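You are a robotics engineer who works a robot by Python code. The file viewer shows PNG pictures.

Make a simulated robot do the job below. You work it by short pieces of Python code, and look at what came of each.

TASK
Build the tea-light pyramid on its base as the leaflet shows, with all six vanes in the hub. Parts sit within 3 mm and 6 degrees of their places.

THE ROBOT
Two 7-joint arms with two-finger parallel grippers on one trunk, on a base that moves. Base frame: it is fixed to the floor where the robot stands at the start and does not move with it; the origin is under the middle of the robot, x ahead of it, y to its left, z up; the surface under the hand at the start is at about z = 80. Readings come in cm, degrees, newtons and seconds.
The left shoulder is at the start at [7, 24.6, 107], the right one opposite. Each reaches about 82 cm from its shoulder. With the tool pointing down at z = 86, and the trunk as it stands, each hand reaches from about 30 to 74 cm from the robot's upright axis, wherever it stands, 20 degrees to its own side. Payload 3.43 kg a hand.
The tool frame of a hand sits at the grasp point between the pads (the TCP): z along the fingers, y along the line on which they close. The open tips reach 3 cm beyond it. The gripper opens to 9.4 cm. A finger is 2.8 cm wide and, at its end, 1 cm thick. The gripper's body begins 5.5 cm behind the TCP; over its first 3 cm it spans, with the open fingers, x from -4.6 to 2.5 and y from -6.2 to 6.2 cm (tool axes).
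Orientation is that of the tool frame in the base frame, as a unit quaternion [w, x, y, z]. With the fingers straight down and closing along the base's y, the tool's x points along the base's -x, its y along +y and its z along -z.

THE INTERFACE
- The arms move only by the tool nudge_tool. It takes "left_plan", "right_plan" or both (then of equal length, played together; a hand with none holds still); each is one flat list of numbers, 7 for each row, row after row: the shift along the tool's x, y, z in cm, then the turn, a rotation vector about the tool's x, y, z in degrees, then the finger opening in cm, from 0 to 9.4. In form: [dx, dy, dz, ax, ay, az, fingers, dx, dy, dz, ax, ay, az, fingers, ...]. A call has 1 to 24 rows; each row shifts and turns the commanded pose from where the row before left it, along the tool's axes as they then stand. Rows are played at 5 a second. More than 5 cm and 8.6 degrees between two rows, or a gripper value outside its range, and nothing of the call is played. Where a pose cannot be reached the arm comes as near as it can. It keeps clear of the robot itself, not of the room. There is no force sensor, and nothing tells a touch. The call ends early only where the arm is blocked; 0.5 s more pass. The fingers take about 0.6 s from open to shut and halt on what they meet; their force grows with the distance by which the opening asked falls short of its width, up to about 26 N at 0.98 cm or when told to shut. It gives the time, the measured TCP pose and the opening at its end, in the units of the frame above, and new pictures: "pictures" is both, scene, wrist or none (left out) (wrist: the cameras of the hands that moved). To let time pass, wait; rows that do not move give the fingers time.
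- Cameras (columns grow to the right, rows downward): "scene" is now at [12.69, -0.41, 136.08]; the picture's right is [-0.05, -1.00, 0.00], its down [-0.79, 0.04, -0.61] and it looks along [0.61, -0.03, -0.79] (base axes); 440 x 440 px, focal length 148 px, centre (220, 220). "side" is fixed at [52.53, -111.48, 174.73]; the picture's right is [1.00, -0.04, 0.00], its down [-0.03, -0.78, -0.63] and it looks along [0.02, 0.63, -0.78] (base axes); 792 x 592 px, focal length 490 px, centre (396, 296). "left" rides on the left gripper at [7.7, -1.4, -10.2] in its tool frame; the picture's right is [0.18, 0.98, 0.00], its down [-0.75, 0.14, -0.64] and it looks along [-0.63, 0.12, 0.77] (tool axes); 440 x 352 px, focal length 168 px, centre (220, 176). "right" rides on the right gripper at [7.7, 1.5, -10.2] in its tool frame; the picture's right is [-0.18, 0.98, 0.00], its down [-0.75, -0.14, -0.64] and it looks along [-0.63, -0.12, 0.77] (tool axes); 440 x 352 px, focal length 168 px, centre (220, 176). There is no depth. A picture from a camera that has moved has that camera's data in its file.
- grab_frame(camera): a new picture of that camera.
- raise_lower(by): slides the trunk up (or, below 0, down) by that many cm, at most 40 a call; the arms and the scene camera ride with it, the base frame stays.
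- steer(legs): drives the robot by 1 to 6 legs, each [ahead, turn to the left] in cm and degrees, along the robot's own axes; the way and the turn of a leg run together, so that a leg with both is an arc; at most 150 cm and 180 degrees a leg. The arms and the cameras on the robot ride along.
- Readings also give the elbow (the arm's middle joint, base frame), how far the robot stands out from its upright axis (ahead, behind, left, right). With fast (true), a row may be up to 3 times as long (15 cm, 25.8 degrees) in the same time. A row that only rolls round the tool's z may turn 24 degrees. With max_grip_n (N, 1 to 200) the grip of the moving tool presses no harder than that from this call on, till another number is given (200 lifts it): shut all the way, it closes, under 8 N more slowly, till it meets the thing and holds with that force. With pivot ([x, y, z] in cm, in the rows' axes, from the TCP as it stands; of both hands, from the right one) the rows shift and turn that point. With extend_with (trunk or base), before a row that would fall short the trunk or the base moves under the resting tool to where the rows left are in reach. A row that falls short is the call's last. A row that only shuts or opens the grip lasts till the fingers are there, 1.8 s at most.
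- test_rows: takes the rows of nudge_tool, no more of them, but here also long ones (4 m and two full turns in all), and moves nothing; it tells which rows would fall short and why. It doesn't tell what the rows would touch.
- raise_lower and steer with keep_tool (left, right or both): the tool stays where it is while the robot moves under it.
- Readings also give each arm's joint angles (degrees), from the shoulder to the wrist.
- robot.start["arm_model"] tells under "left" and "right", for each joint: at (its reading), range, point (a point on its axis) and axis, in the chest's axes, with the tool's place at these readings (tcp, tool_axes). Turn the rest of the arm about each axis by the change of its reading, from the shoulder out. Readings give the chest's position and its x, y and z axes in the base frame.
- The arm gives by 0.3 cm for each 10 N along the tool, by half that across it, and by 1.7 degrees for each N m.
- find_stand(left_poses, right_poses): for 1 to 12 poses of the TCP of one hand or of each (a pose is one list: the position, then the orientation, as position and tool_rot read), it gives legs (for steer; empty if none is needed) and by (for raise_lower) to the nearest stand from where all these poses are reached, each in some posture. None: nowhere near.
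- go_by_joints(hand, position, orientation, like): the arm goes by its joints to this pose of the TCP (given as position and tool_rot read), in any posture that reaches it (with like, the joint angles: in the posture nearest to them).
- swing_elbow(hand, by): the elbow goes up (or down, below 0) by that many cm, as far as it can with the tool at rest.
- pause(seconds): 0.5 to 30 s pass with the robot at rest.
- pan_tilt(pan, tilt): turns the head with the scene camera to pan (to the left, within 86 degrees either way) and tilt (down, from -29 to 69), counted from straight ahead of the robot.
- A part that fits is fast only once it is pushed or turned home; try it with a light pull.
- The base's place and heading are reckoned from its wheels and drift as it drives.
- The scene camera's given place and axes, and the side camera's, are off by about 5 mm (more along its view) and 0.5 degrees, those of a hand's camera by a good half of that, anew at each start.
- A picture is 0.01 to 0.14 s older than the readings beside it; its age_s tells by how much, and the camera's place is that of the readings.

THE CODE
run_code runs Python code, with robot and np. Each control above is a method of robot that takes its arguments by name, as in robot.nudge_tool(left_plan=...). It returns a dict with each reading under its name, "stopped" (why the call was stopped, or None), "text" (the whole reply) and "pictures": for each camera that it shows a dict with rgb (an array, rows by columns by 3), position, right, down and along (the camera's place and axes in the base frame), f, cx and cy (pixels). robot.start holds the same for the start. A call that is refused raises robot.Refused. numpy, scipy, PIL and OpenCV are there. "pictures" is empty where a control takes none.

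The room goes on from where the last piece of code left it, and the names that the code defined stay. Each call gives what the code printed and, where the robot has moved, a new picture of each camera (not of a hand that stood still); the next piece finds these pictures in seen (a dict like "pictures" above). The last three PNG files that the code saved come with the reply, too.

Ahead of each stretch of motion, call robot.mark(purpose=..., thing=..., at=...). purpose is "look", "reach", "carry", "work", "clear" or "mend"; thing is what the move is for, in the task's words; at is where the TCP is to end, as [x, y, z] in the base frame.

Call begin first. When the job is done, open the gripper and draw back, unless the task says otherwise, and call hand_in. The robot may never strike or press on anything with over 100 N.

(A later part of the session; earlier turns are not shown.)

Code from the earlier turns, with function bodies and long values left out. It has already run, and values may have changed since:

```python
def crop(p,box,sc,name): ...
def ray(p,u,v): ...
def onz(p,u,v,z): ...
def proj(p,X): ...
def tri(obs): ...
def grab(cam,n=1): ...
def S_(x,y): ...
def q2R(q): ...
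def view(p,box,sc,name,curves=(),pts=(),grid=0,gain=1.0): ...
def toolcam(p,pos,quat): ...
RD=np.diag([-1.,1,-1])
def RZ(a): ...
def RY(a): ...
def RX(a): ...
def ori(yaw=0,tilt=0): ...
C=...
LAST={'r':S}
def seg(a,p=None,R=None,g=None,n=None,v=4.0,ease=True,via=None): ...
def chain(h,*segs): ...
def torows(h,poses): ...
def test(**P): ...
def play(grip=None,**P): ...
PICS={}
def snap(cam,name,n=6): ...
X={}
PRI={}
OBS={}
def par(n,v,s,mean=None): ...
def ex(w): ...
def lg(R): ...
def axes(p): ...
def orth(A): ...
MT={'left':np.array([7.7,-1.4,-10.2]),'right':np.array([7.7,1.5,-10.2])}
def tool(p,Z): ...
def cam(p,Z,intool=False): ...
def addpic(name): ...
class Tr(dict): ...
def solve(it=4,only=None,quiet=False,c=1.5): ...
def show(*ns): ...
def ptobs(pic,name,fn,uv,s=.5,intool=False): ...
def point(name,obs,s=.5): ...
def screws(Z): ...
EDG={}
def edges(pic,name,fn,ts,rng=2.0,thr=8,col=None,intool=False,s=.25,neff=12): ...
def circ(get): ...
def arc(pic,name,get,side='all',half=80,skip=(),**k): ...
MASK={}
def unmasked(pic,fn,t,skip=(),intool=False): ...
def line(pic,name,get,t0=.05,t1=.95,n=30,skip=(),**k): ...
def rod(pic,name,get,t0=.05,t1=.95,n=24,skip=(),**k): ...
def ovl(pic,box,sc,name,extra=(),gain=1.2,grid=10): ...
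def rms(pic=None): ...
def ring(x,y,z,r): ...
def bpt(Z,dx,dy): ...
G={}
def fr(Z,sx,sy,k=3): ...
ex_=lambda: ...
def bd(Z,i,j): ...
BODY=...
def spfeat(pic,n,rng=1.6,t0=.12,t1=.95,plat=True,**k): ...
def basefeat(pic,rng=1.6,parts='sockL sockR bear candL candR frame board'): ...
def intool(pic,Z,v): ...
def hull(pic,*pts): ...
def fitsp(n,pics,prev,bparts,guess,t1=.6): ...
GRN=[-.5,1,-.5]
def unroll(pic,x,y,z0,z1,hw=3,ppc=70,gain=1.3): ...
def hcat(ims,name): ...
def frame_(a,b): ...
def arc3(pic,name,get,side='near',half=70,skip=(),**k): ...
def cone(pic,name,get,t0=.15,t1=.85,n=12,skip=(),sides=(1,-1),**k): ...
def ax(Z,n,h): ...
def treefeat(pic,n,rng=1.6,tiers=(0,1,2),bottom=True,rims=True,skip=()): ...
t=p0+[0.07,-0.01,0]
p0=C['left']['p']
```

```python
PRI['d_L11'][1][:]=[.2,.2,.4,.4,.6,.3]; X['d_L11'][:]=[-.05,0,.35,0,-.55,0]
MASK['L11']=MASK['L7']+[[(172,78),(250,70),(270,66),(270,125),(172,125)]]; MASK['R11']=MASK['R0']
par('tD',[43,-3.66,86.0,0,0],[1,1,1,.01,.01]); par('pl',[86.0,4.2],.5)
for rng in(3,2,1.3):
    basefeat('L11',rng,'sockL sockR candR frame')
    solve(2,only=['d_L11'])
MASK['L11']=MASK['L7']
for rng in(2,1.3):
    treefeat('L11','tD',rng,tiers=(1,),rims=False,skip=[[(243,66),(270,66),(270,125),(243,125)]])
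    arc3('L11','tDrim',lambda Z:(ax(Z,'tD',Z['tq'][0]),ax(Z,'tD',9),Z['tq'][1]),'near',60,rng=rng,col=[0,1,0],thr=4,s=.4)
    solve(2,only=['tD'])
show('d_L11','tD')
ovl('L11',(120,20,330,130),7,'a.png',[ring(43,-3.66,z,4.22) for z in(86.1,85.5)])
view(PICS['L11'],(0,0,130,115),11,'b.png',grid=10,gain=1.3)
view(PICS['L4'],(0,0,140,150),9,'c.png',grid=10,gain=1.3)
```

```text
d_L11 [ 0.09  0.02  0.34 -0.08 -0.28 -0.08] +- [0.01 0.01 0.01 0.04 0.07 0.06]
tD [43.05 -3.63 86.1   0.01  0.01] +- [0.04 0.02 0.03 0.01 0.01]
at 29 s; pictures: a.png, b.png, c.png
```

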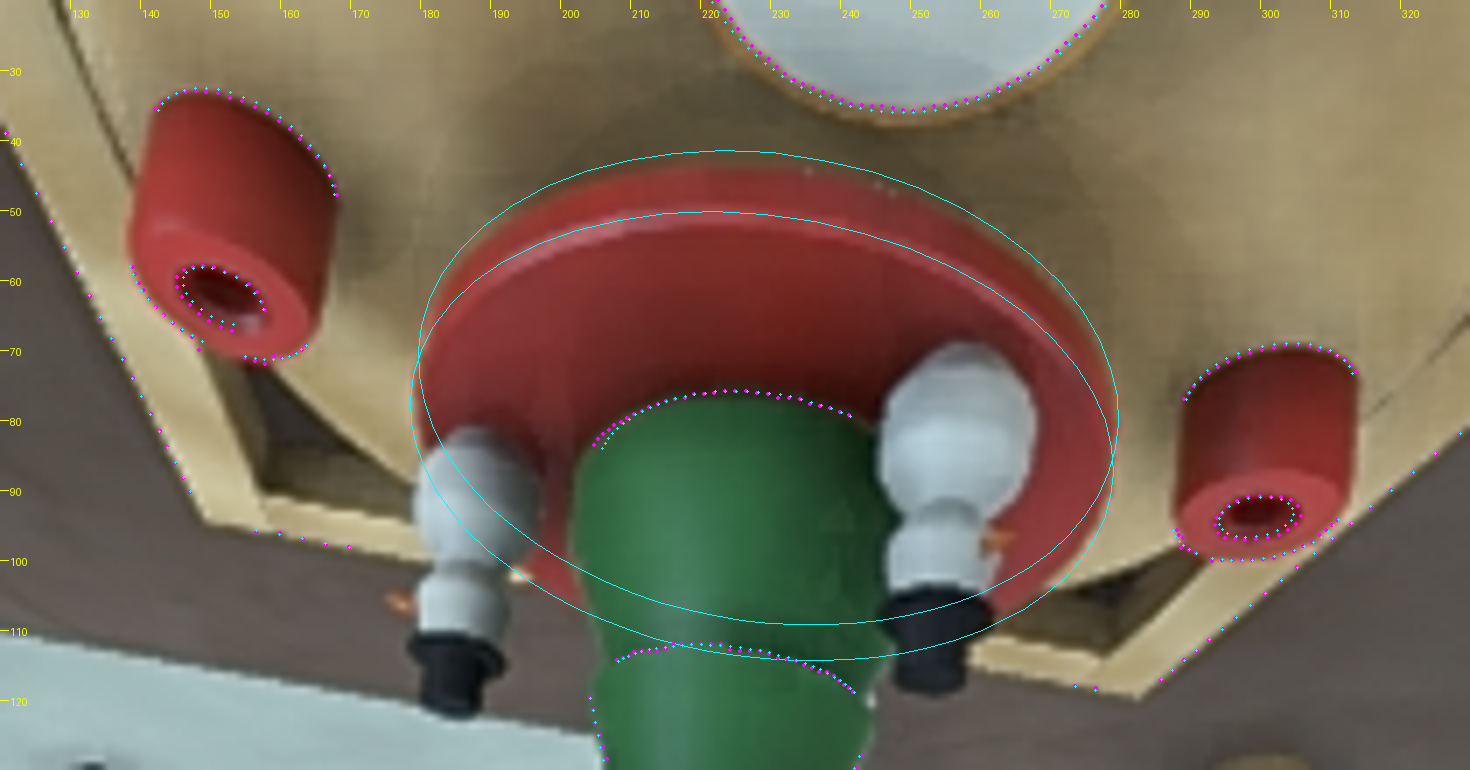

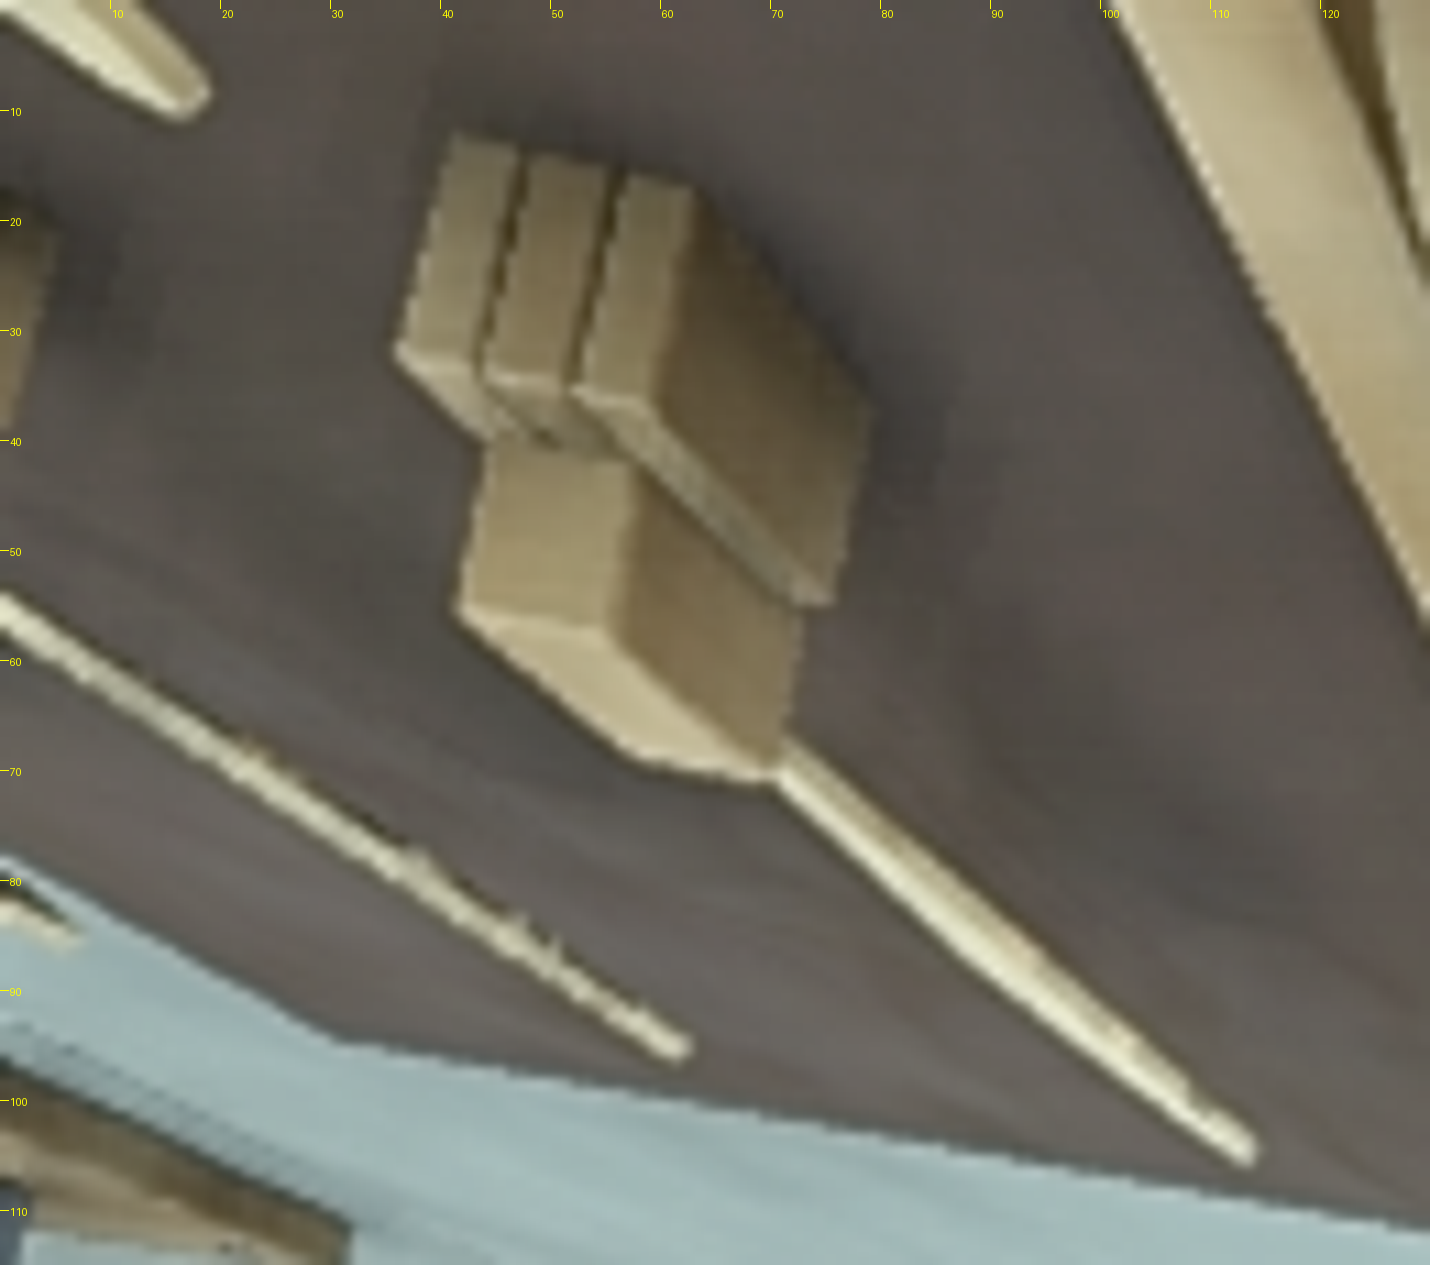

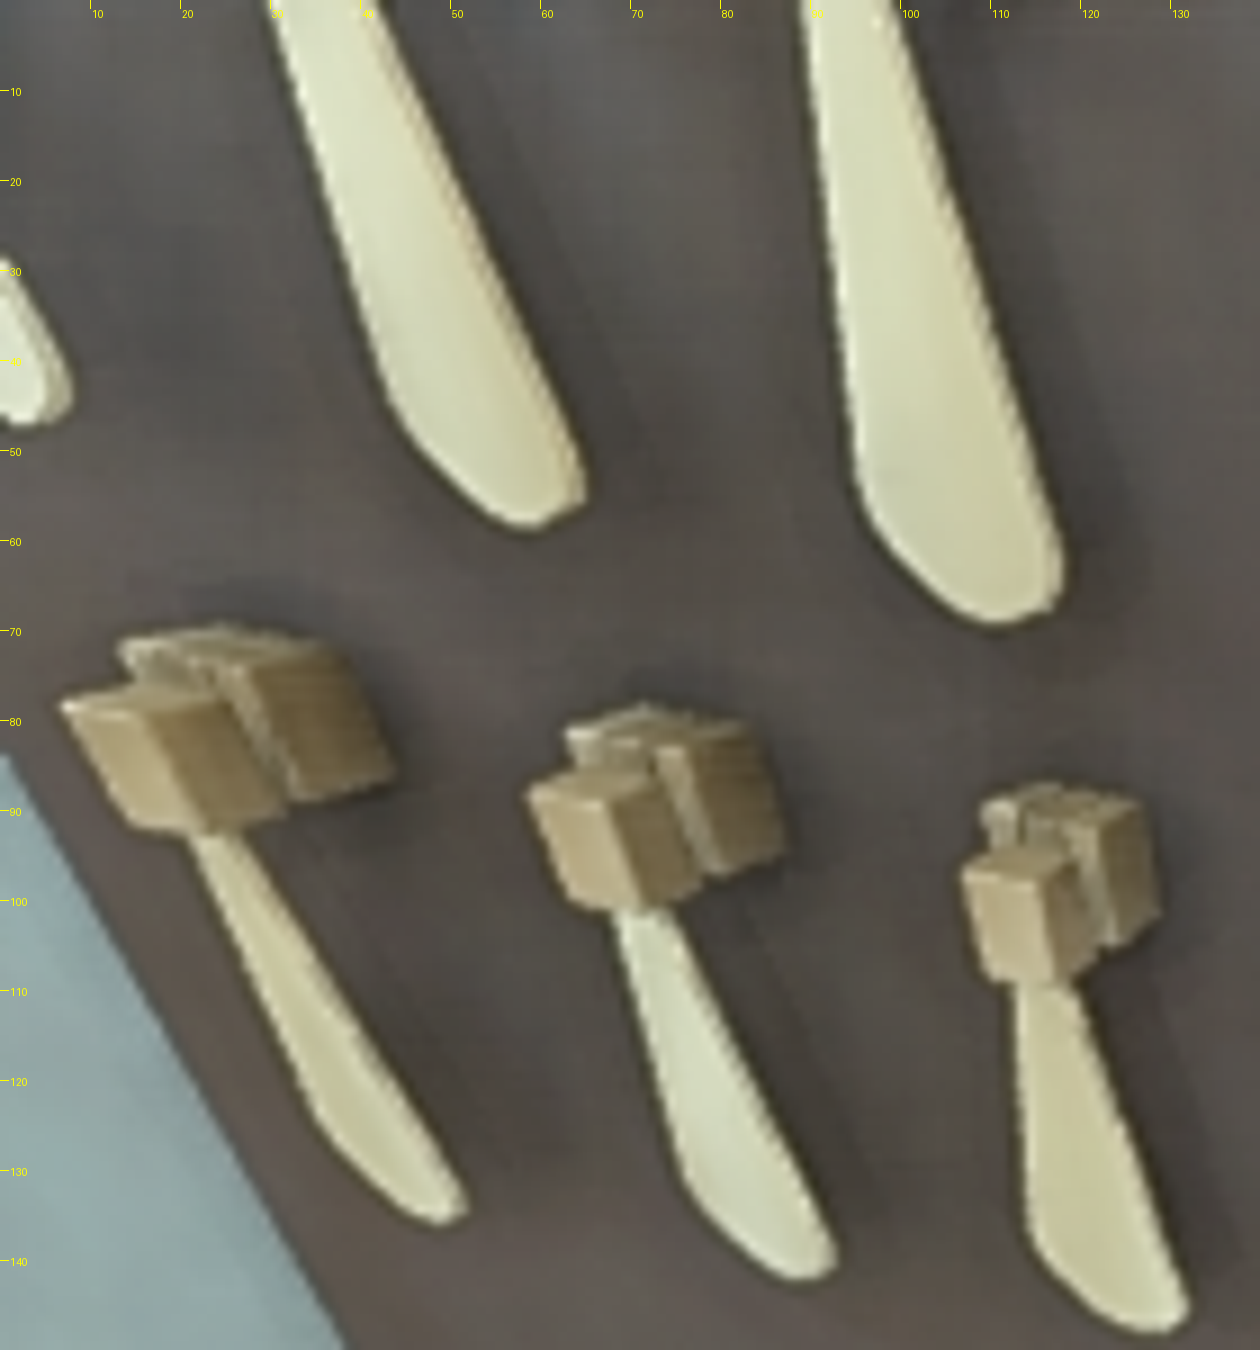

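```python
p0=C['left']['p']
robot.mark(purpose="clear",thing="tree",at=list(p0+[0,0,.3]))
pre=np.array([49.03,20.5,102.0])
a=chain('left',dict(p=p0+[0,0,.3],n=1,ease=False),dict(g=4.4,n=1,ease=False))
P=seg(a[-1],p=pre,R=RD,g=4,via=[p0+[-8,0,5],p0+[-7,2,9],[42,16,106]],v=3.5)
for q in P: print(q['p'],lg(q['R']@RD.T))
test(left=a+P)
```

```text
[41.28 -3.58 93.63] [  0.   -44.17   0.  ]
[39.68 -3.48 94.73] [  0.   -41.67   0.  ]
[37.54 -2.76 96.85] [  0.   -37.64   0.  ]
[36.71 -0.61 99.21] [  0.   -33.32   0.  ]
[ 37.25   2.24 100.89] [  0.   -28.99   0.  ]
[ 38.36   5.2  102.03] [  0.   -24.66   0.  ]
[ 39.76   8.16 102.82] [  0.   -20.34   0.  ]
[ 41.35  11.09 103.31] [  0.   -16.01   0.  ]
[ 43.12  13.94 103.52] [  0.   -11.68   0.  ]
[ 45.09  16.67 103.39] [ 0.   -7.36  0.  ]
[ 47.14  18.97 102.87] [ 0.   -3.33  0.  ]
[ 48.54  20.17 102.26] [ 0.   -0.83  0.  ]
[ 49.03  20.5  102.  ] [0. 0. 0.]
every row is in reach
at 29 s; pictures: scene, side
```

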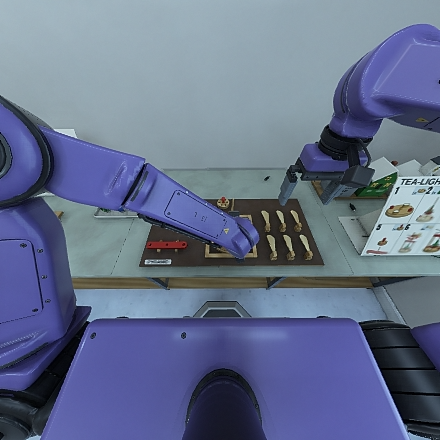

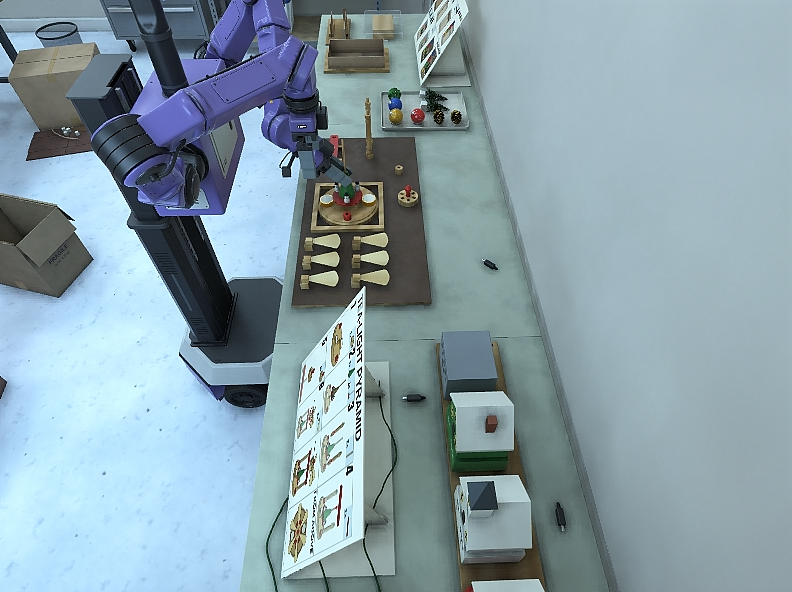

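```python
r=play(left=a)
tg=np.array([49.03,20.51,96.5])
robot.mark(purpose="reach",thing="post",at=list(tg))
P=chain('left',dict(p=pre,R=RD,g=4,via=[p0+[-8,0,5],p0+[-7,2,9],[43,17,106]],v=3.5),dict(p=tg,n=4),dict(g=0,n=1,ease=False))
r=play(left=P,grip=20)
snap('left','L12',8); addpic('L12')
view(PICS['L12'],(140,20,330,200),7,'a.png',grid=10,gain=1.3)
```

```text
left cmd [41.84 -3.58 93.3 ] read-cmd [ 0.   -0.12  0.04] rot err [0.06 0.33 0.15] w 4.39 q [144.1, -2.4, 57.8, 122.4, -81.6, -67.7, 143.5] elbow [25.16, 20.73, 129.83] chest [-0.11, -0.04, 106.99] t 29.7
left cmd [49.03 20.51 96.5 ] read-cmd [-0.06 -0.09  0.02] rot err [ 0.   -0.11  0.  ] w 1.67 q [130.8, 44.9, 54.5, 104.4, -35.1, -95.5, 77.0] elbow [24.9, 43.32, 120.22] chest [-0.13, -0.02, 106.94] t 34.4
at 34 s; pictures: scene, left, side, a.png
```

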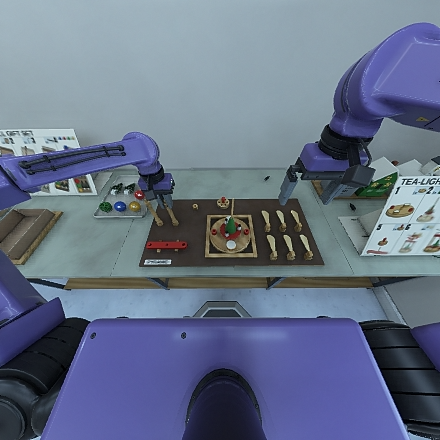

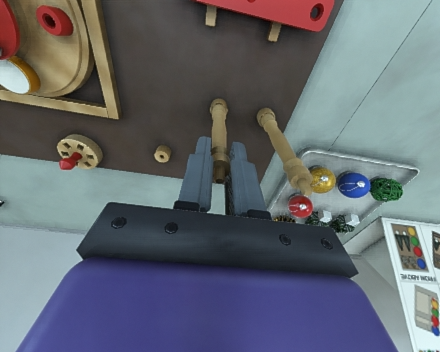

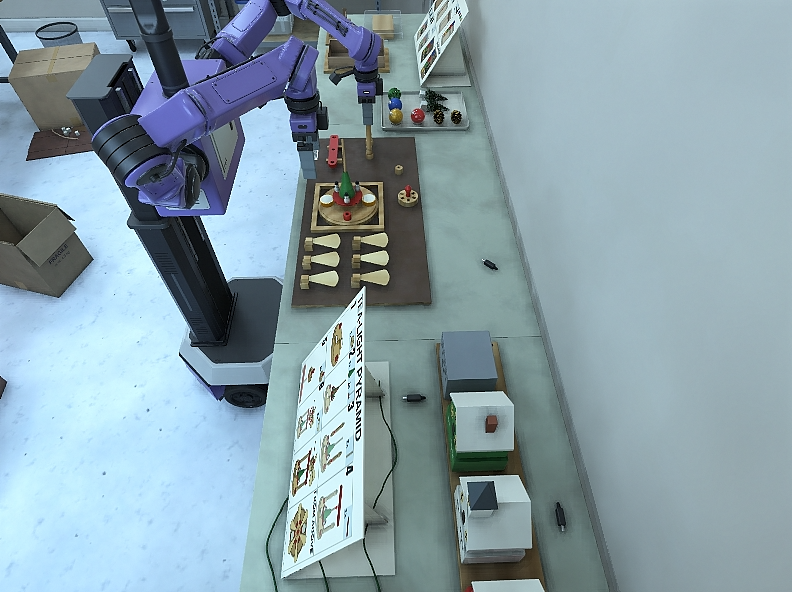

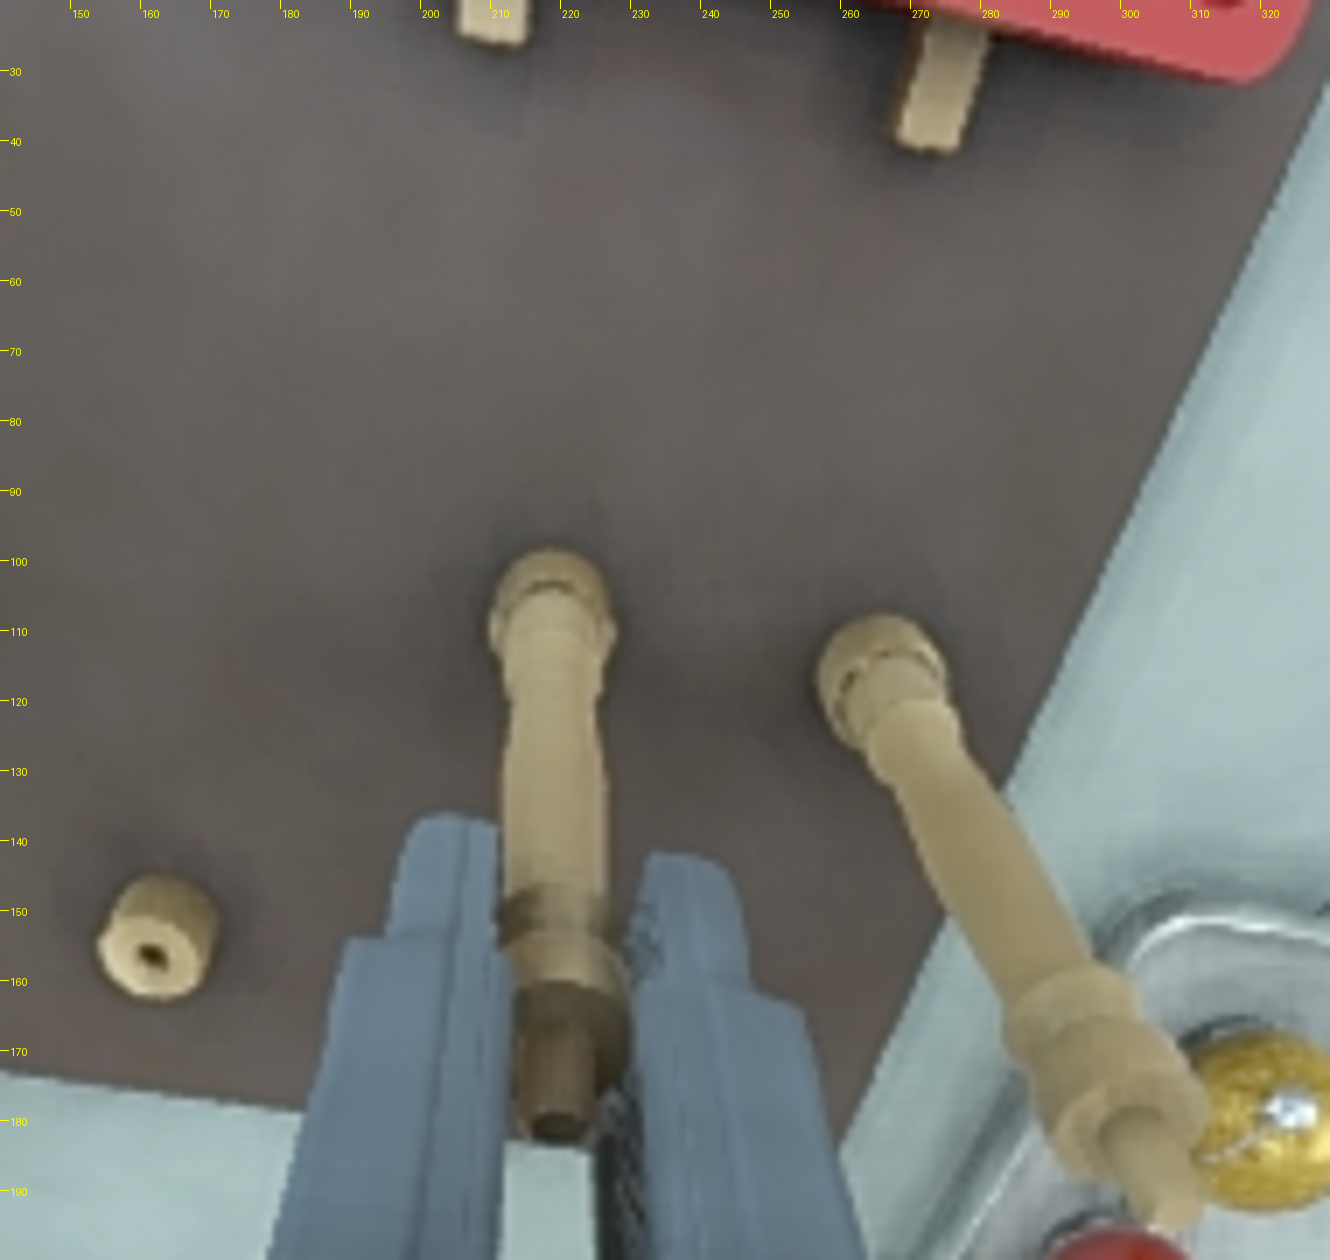

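```python
MASK['L12']=[BODY['left'],[(174,205),(197,134),(248,139),(272,220)]]
for rng in(2,1.3):
    basefeat('L12',rng,'sockL frame board')
    solve(2,only=['d_L12'])
show('d_L12')
p0=C['left']['p']; hov=np.array([43.02,-10.27+.09,101.4])
robot.mark(purpose="carry",thing="post",at=[hov[0],hov[1],98.65])
P=chain('left',dict(p=p0+[0,0,2.4],n=2,ease=False),dict(p=hov,via=[p0+[0,0,8],[53,8,104],[56,-13,104],hov+[2,-1,2]],v=3.8))
print(np.array([[*q['p'],np.linalg.norm(q['p'][:2]-[43,-3.67])] for q in P]))
PR=chain('right',dict(p=[37.24,-26.7,111.66],g=4.0,n=8))
test(left=P,right=PR+[PR[-1]]*(len(P)-len(PR)))
```

```text
d_L12 [-0.02  0.    0.02 -0.08 -0.11 -0.06] +- [0.02 0.02 0.01 0.06 0.06 0.06]
[[ 49.03  20.51  97.7   24.92]
 [ 49.03  20.51  98.9   24.92]
 [ 49.06  20.42  99.61  24.84]
 [ 49.41  19.18 101.25  23.73]
 [ 50.16  16.07 102.52  21.  ]
 [ 50.85  12.49 103.16  17.97]
 [ 51.37   8.83 103.5   15.04]
 [ 51.67   5.14 103.68  12.36]
 [ 51.7    1.44 103.74  10.09]
 [ 51.35  -2.25 103.71   8.47]
 [ 50.42  -5.83 103.56   7.73]
 [ 48.5   -8.96 103.21   7.63]
 [ 45.56 -10.5  102.53   7.3 ]
 [ 43.58 -10.39 101.79   6.74]
 [ 43.02 -10.18 101.4    6.51]]
every row is in reach
at 34 s; pictures: scene, side
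```

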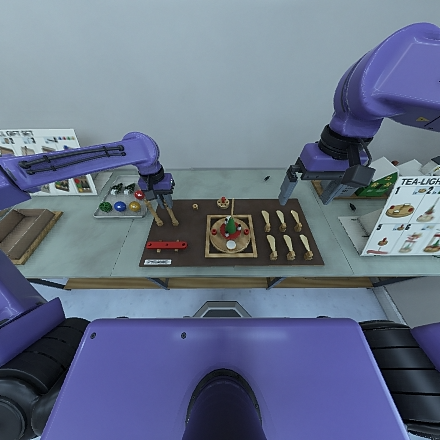

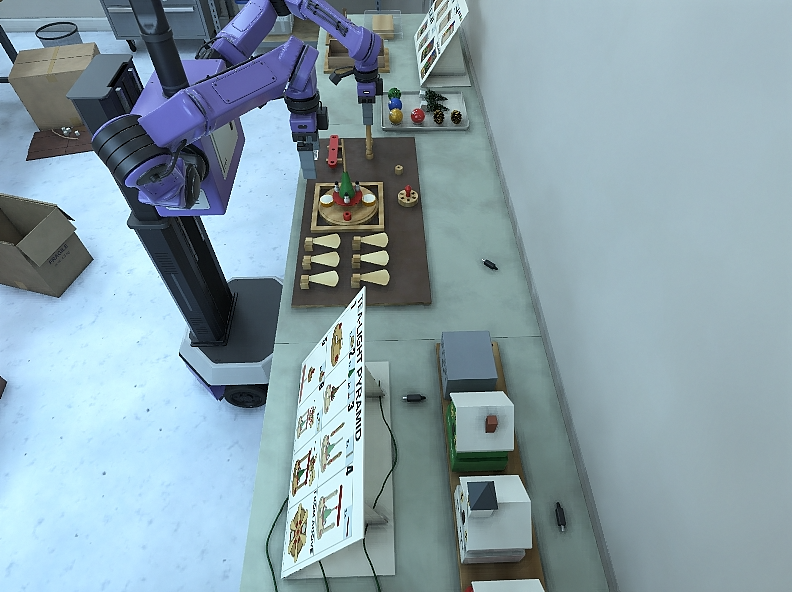

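```python
r=play(left=P,right=PR)
snap('left','L13',8); snap('right','R13',8); snap('side','S13',8)
for n in('L13','R13','S13'): addpic(n)
view(PICS['L13'],(150,20,330,200),7,'a.png',grid=10,gain=1.3); view(PICS['R13'],(270,40,440,220),7,'b.png',grid=10,gain=1.3); view(PICS['S13'],(305,150,390,237),12,'c.png',grid=10,gain=1.3)
```

```text
left cmd [ 43.02 -10.18 101.4 ] read-cmd [ 0.05 -0.21  0.  ] rot err [ 0.   -0.11  0.  ] w 1.66 q [131.8, -3.9, 66.7, 79.3, -15.2, -93.2, 96.9] elbow [29.16, 19.71, 125.2] chest [-0.12, -0.05, 106.96] t 37.9
right cmd [ 37.24 -26.7  111.66] read-cmd [ 0.04 -0.21  0.02] rot err [ 0.34 -0.11  0.11] w 4.01 q [163.9, 60.8, 49.3, 115.6, -5.4, -127.2, 91.7] elbow [12.96, -48.7, 122.0] chest [-0.12, -0.05, 106.96] t 37.9
at 38 s; pictures: scene, right, left, side, a.png, b.png, c.png
```

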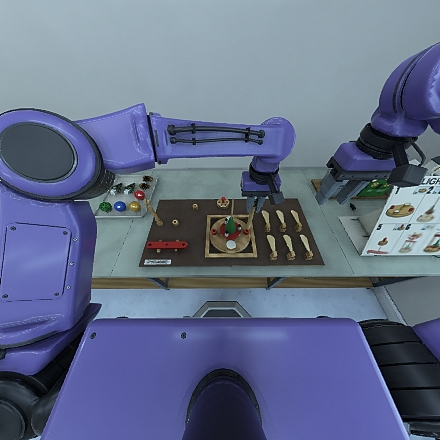

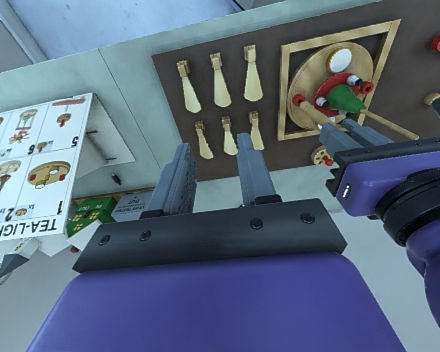

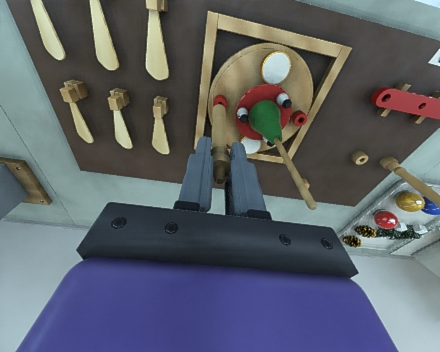

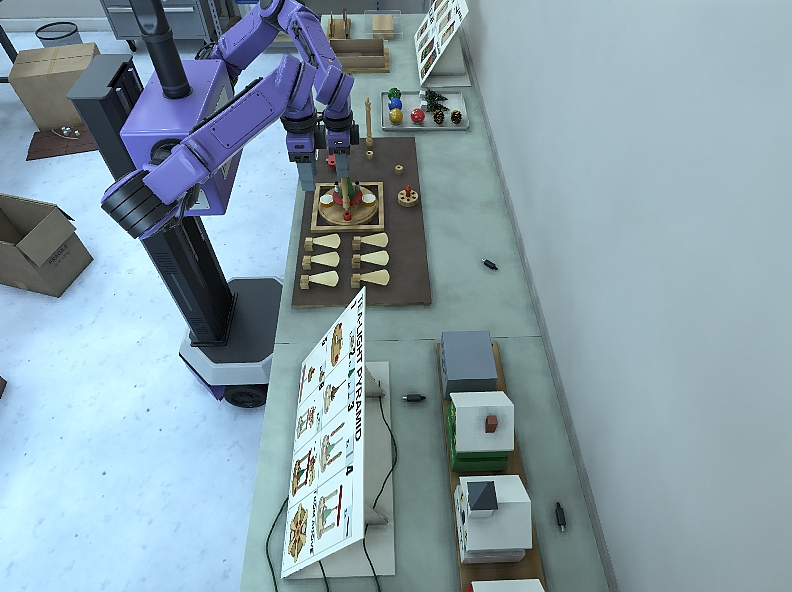

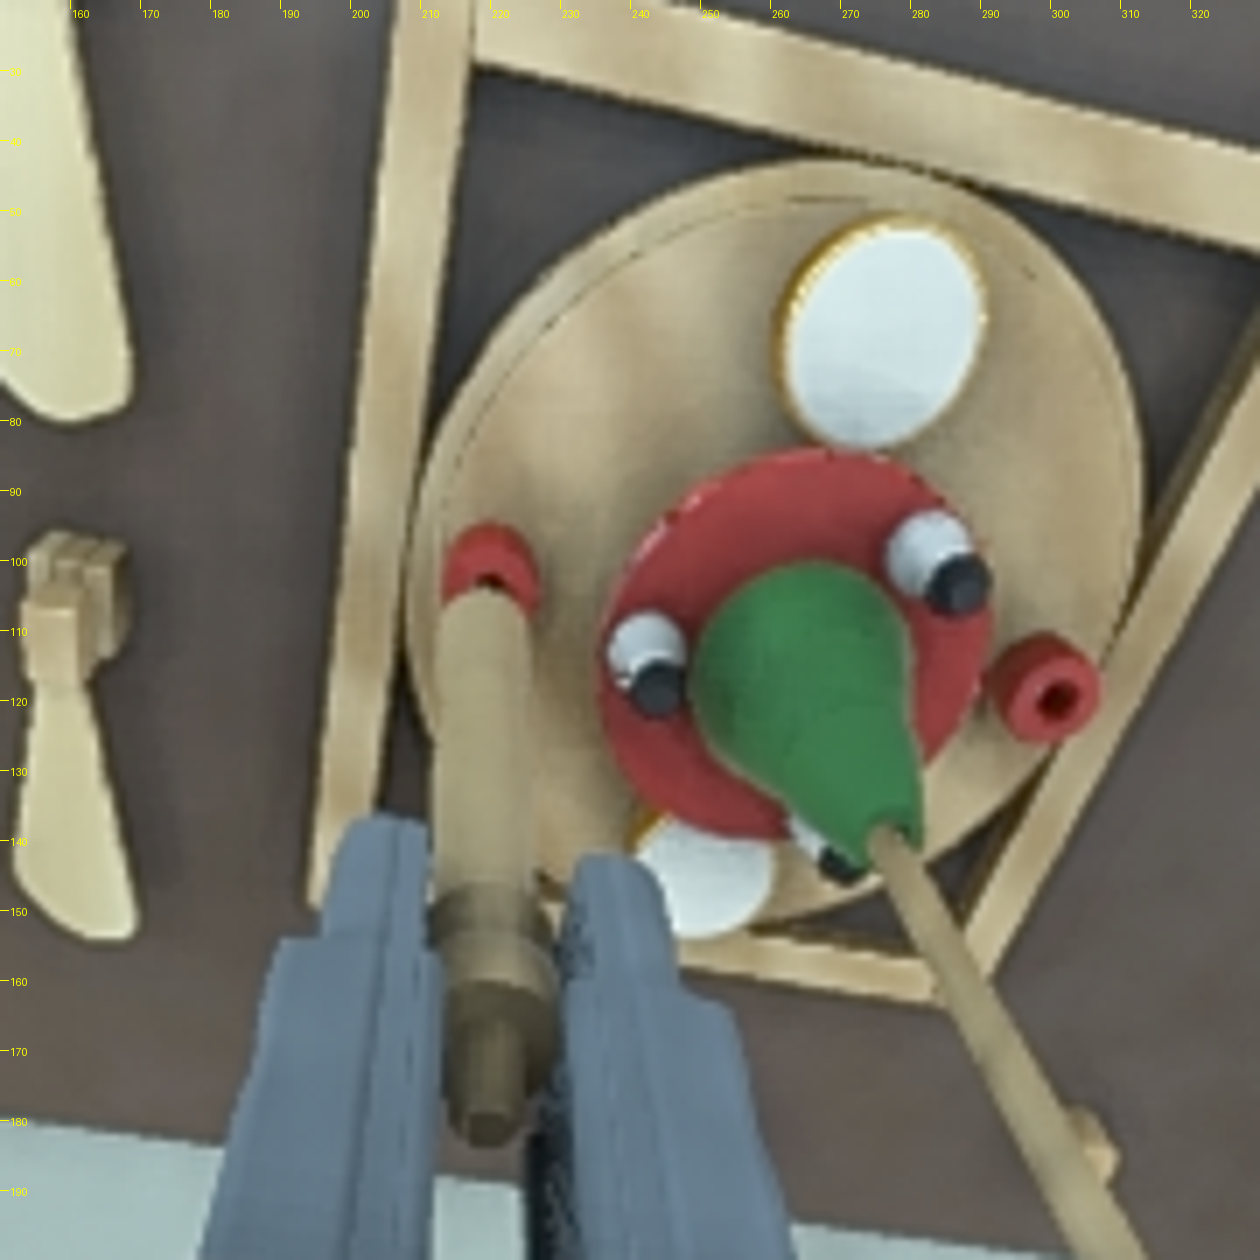

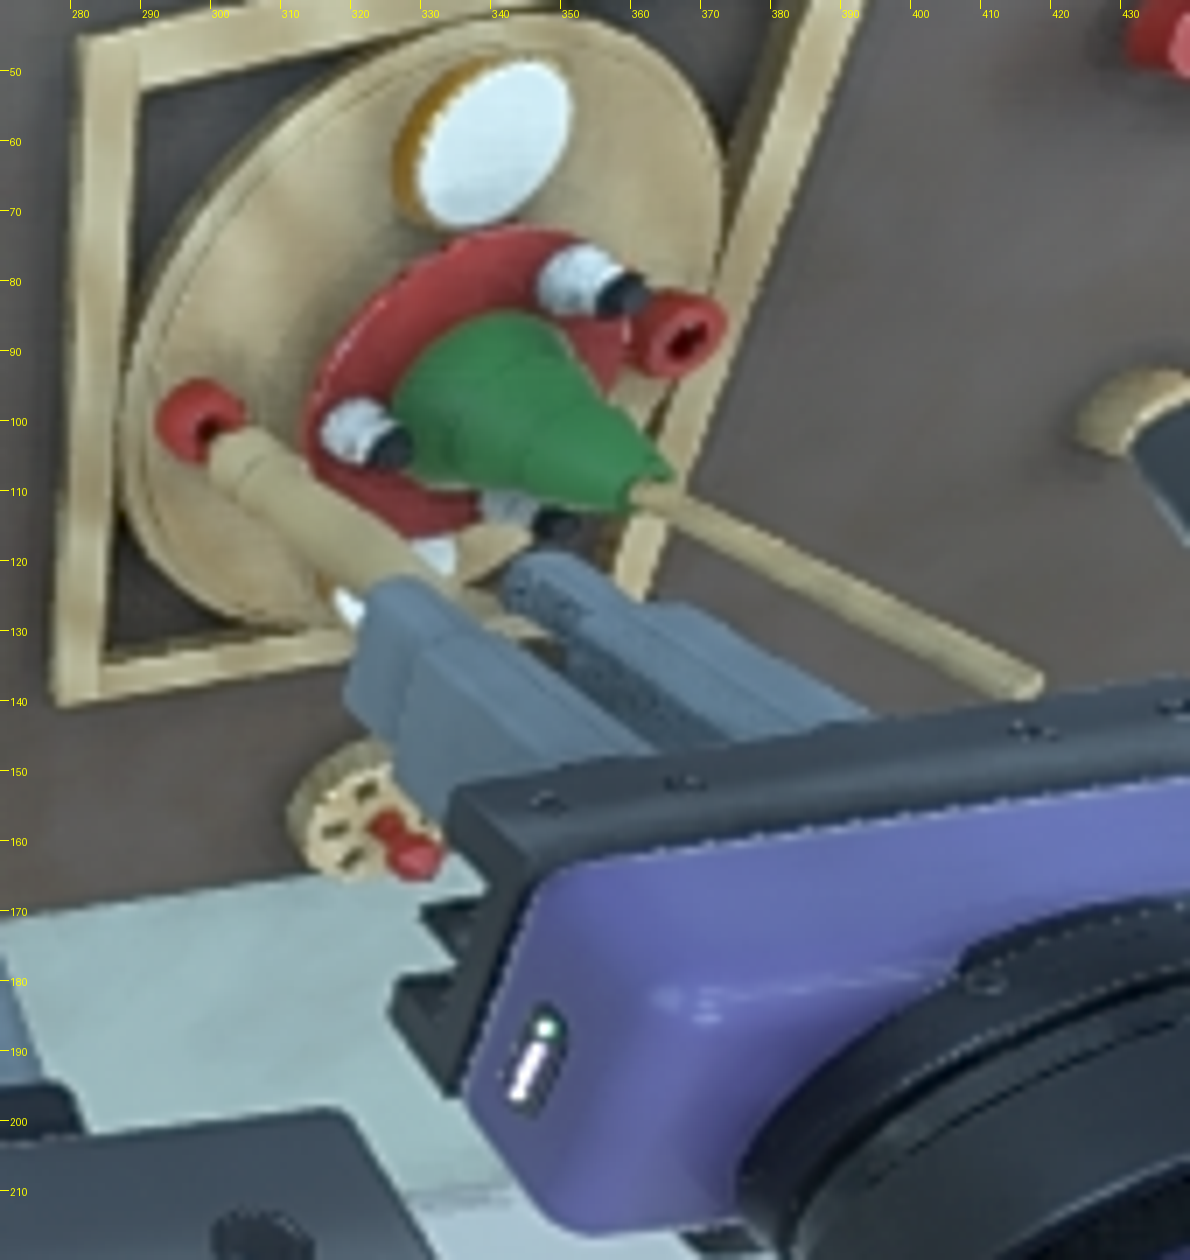

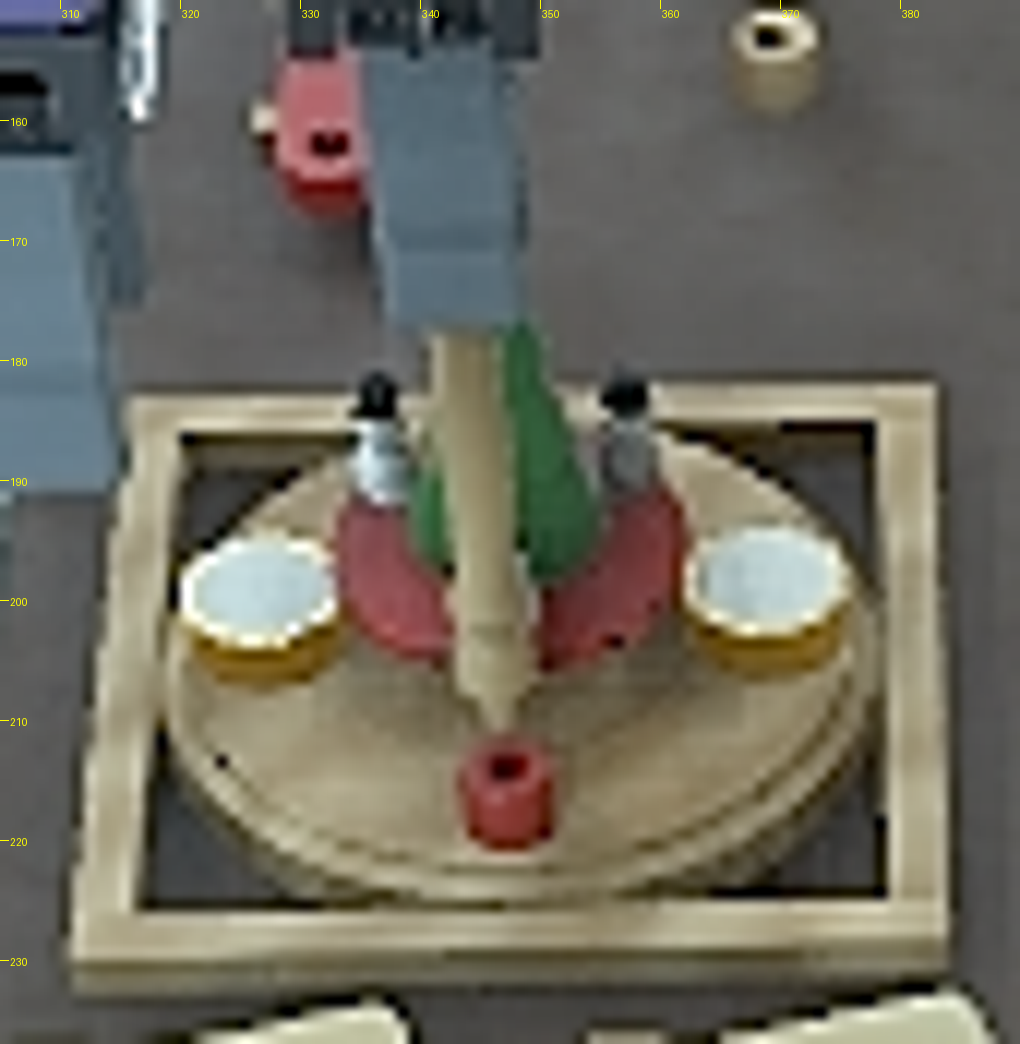

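```python
MASK['L13']=MASK['L12']; MASK['S13']=[]
RB=[BODY['right'],[(234,130),(255,130),(283,205),(238,208)],[(138,218),(178,140),(198,143),(197,213)]]
MASK['R13']=RB+[[(317,122),(350,117),(395,140),(440,135),(440,260),(325,200)]]
def postfeat(pic,n,rng=1.5,h0=3.2,h1=9.5,collar=True,skip=()):
    rod(pic,n+'r',lambda Z:(ax(Z,n,h0),ax(Z,n,h1),Z['por'][0]),0,1,n=20,rng=rng,thr=5,s=.35,skip=skip)
    if collar: arc3(pic,n+'col',lambda Z:(ax(Z,n,0),ax(Z,n,1),.9),'near',85,rng=rng,thr=6,s=.3,skip=skip)
def posthull(pic,n): return hull(pic,ring(*ax(X,n,-1.4),.5),ring(*ax(X,n,0),1),ring(*ax(X,n,14),1))
def centrehull(pic): return [hull(pic,ring(43,-3.66,85.6,4.3),ring(43,-3.66,89,3.9),ring(43,-3.66,94,.7)),hull(pic,ring(43,-3.66,90,.4),ring(43,-3.66,104,.4))]
def localize(pics,extra=lambda k:[],parts='sockL sockR candR frame board',rngs=(2,1.3)):
    for rng in rngs:
        for k in pics:
            sv=MASK.get(k,[]); MASK[k]=sv+centrehull(k)+extra(k); basefeat(k,rng,parts); MASK[k]=sv
        solve(2,only=['d_'+k for k in pics])
def fitpost(n,pics,guess,sz=.05):
    par(n,[*guess,0,0],[1,1,sz,.02,.02])
    localize(pics,lambda k:[posthull(k,n)])
    for rng in(2,1.5,1.3):
        for k in pics: postfeat(k,n,rng)
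        solve(2,only=[n]+['d_'+k for k in pics])
    show(n,*['d_'+k for k in pics if k[0]!='S'])
    print('tenon tip',ax(X,n,-1.4),'top',ax(X,n,14.8))
fitpost('poA',['L13','R13','S13'],[43.0,-10.3,82.8+4.9]); print('socket',G['holeR'](X)); rms('L13')
ln=[np.array([[43.0,-10.27,84.95],[43.0,-10.27,97]])]
hcat([ovl('L13',(200,85,240,150),11,None,ln),ovl('R13',(288,88,335,130),11,None,ln),ovl('S13',(333,172,360,225),14,None,ln)],'a.png')
```

```text
poA [ 43.03 -10.41  87.74  -0.     0.  ] +- [0.02 0.02 0.03 0.   0.  ]
d_L13 [-0.02 -0.11 -0.02 -0.09 -0.15 -0.12] +- [0.02 0.01 0.01 0.02 0.05 0.03]
d_R13 [ 0.04 -0.12  0.01  0.23 -0.01 -0.03] +- [0.03 0.03 0.02 0.04 0.05 0.05]
tenon tip [ 43.03 -10.41  86.34] top [ 42.96 -10.34 102.54]
socket (np.float64(43.0081000814893), np.float64(-10.275558055034145), np.float64(84.95146913144431), np.float64(0.4479247594609222))
{'sockL': 0.14, 'sockbL': 0.03, 'holeL': 0.22, 'sockbR': 0.09, 'holeR': 0.31, 'candR': 0.26, 'fr0': 0.1, 'fr1': 0.14, 'fr2': 0.09, 'fr3': 0.13, 'bd0': 0.13, 'bd1': 0.04, 'bd2': 0.07, 'bd3': 0.1, 'poAr1': 0.44, 'poAr-1': 0.2, 'poAcol': 0.08}
at 38 s; pictures: a.png
```

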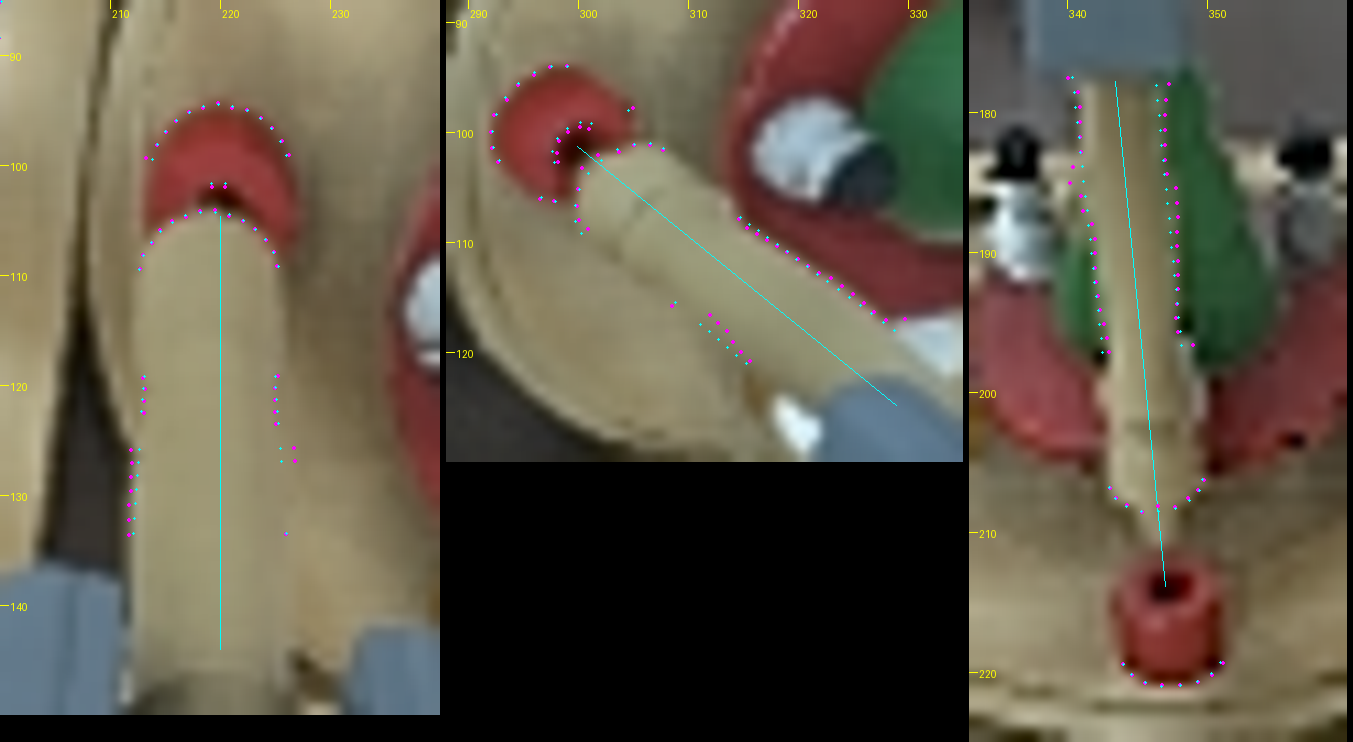

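```python
def dz(h):
    r=LAST['r']; p=robot.grab_frame(camera=h)['pictures'][h]
    a=np.array(r[h+'_position']); b=p['position']-C[h]['R']@MT[h]
    return (a+b)/2-C[h]['p']
p0=C['left']['p']; t=p0+[-.02,.12,0]
r=play(left=chain('left',dict(p=t+[0,0,-.9],n=2,ease=False),dict(p=t+[0,0,-1.95],n=3,ease=False)))
d=dz('left'); print(d)
if d[2]<.2:
    robot.mark(purpose="work",thing="post",at=list(t+[0,0,-2.79]))
    r=play(left=chain('left',dict(p=t+[0,0,-2.79-.4],n=4,ease=False))); print(dz('left'))
snap('left','L14',8); snap('right','R14',8); snap('side','S14',8)
for n in('L14','R14','S14'): addpic(n)
MASK['L14']=MASK['L12']; MASK['R14']=RB+[[(305,115),(345,110),(385,132),(440,120),(440,260),(315,200)]]; PRI['d_L14'][1][:]=[.2,.2,.5,.4,.4,.3]; X['d_L14'][2]=.35
fitpost('poB',['L14','R14','S14'],[43.0,-10.27,85.0],.5)
hcat([ovl('L14',(200,85,240,150),11,None,ln),ovl('R14',(288,88,335,130),11,None,ln),ovl('S14',(333,172,360,225),14,None,ln)],'a.png')
```

```text
left cmd [ 43.   -10.06  99.45] read-cmd [-0.05 -0.06  0.1 ] rot err [ 0.   -0.11  0.  ] w 1.66 q [130.8, -3.9, 65.5, 81.1, -17.2, -90.2, 96.1] elbow [29.2, 20.09, 124.55] chest [-0.12, -0.05, 106.96] t 39.2
[ 0.02 -0.05  0.07]
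left cmd [ 43.   -10.06  98.21] read-cmd [-0.1  -0.12  0.29] rot err [ 0.   -0.23 -0.11] w 1.66 q [129.3, -3.6, 65.8, 81.9, -19.6, -89.0, 96.7] elbow [30.12, 20.01, 124.12] chest [-0.09, 0.07, 106.93] t 40.4
[-0.11 -0.14  0.22]
poB [ 43.04 -10.24  84.99  -0.     0.01] +- [0.02 0.02 0.05 0.   0.  ]
d_L14 [-0.05 -0.05  0.32 -0.13 -0.32 -0.17] +- [0.02 0.01 0.01 0.02 0.05 0.03]
d_R14 [-0.01 -0.08  0.03  0.18 -0.02  0.02] +- [0.03 0.03 0.02 0.04 0.05 0.05]
tenon tip [ 43.04 -10.26  83.59] top [ 42.99 -10.05  99.79]
at 40 s; pictures: scene, left, side, a.png
```

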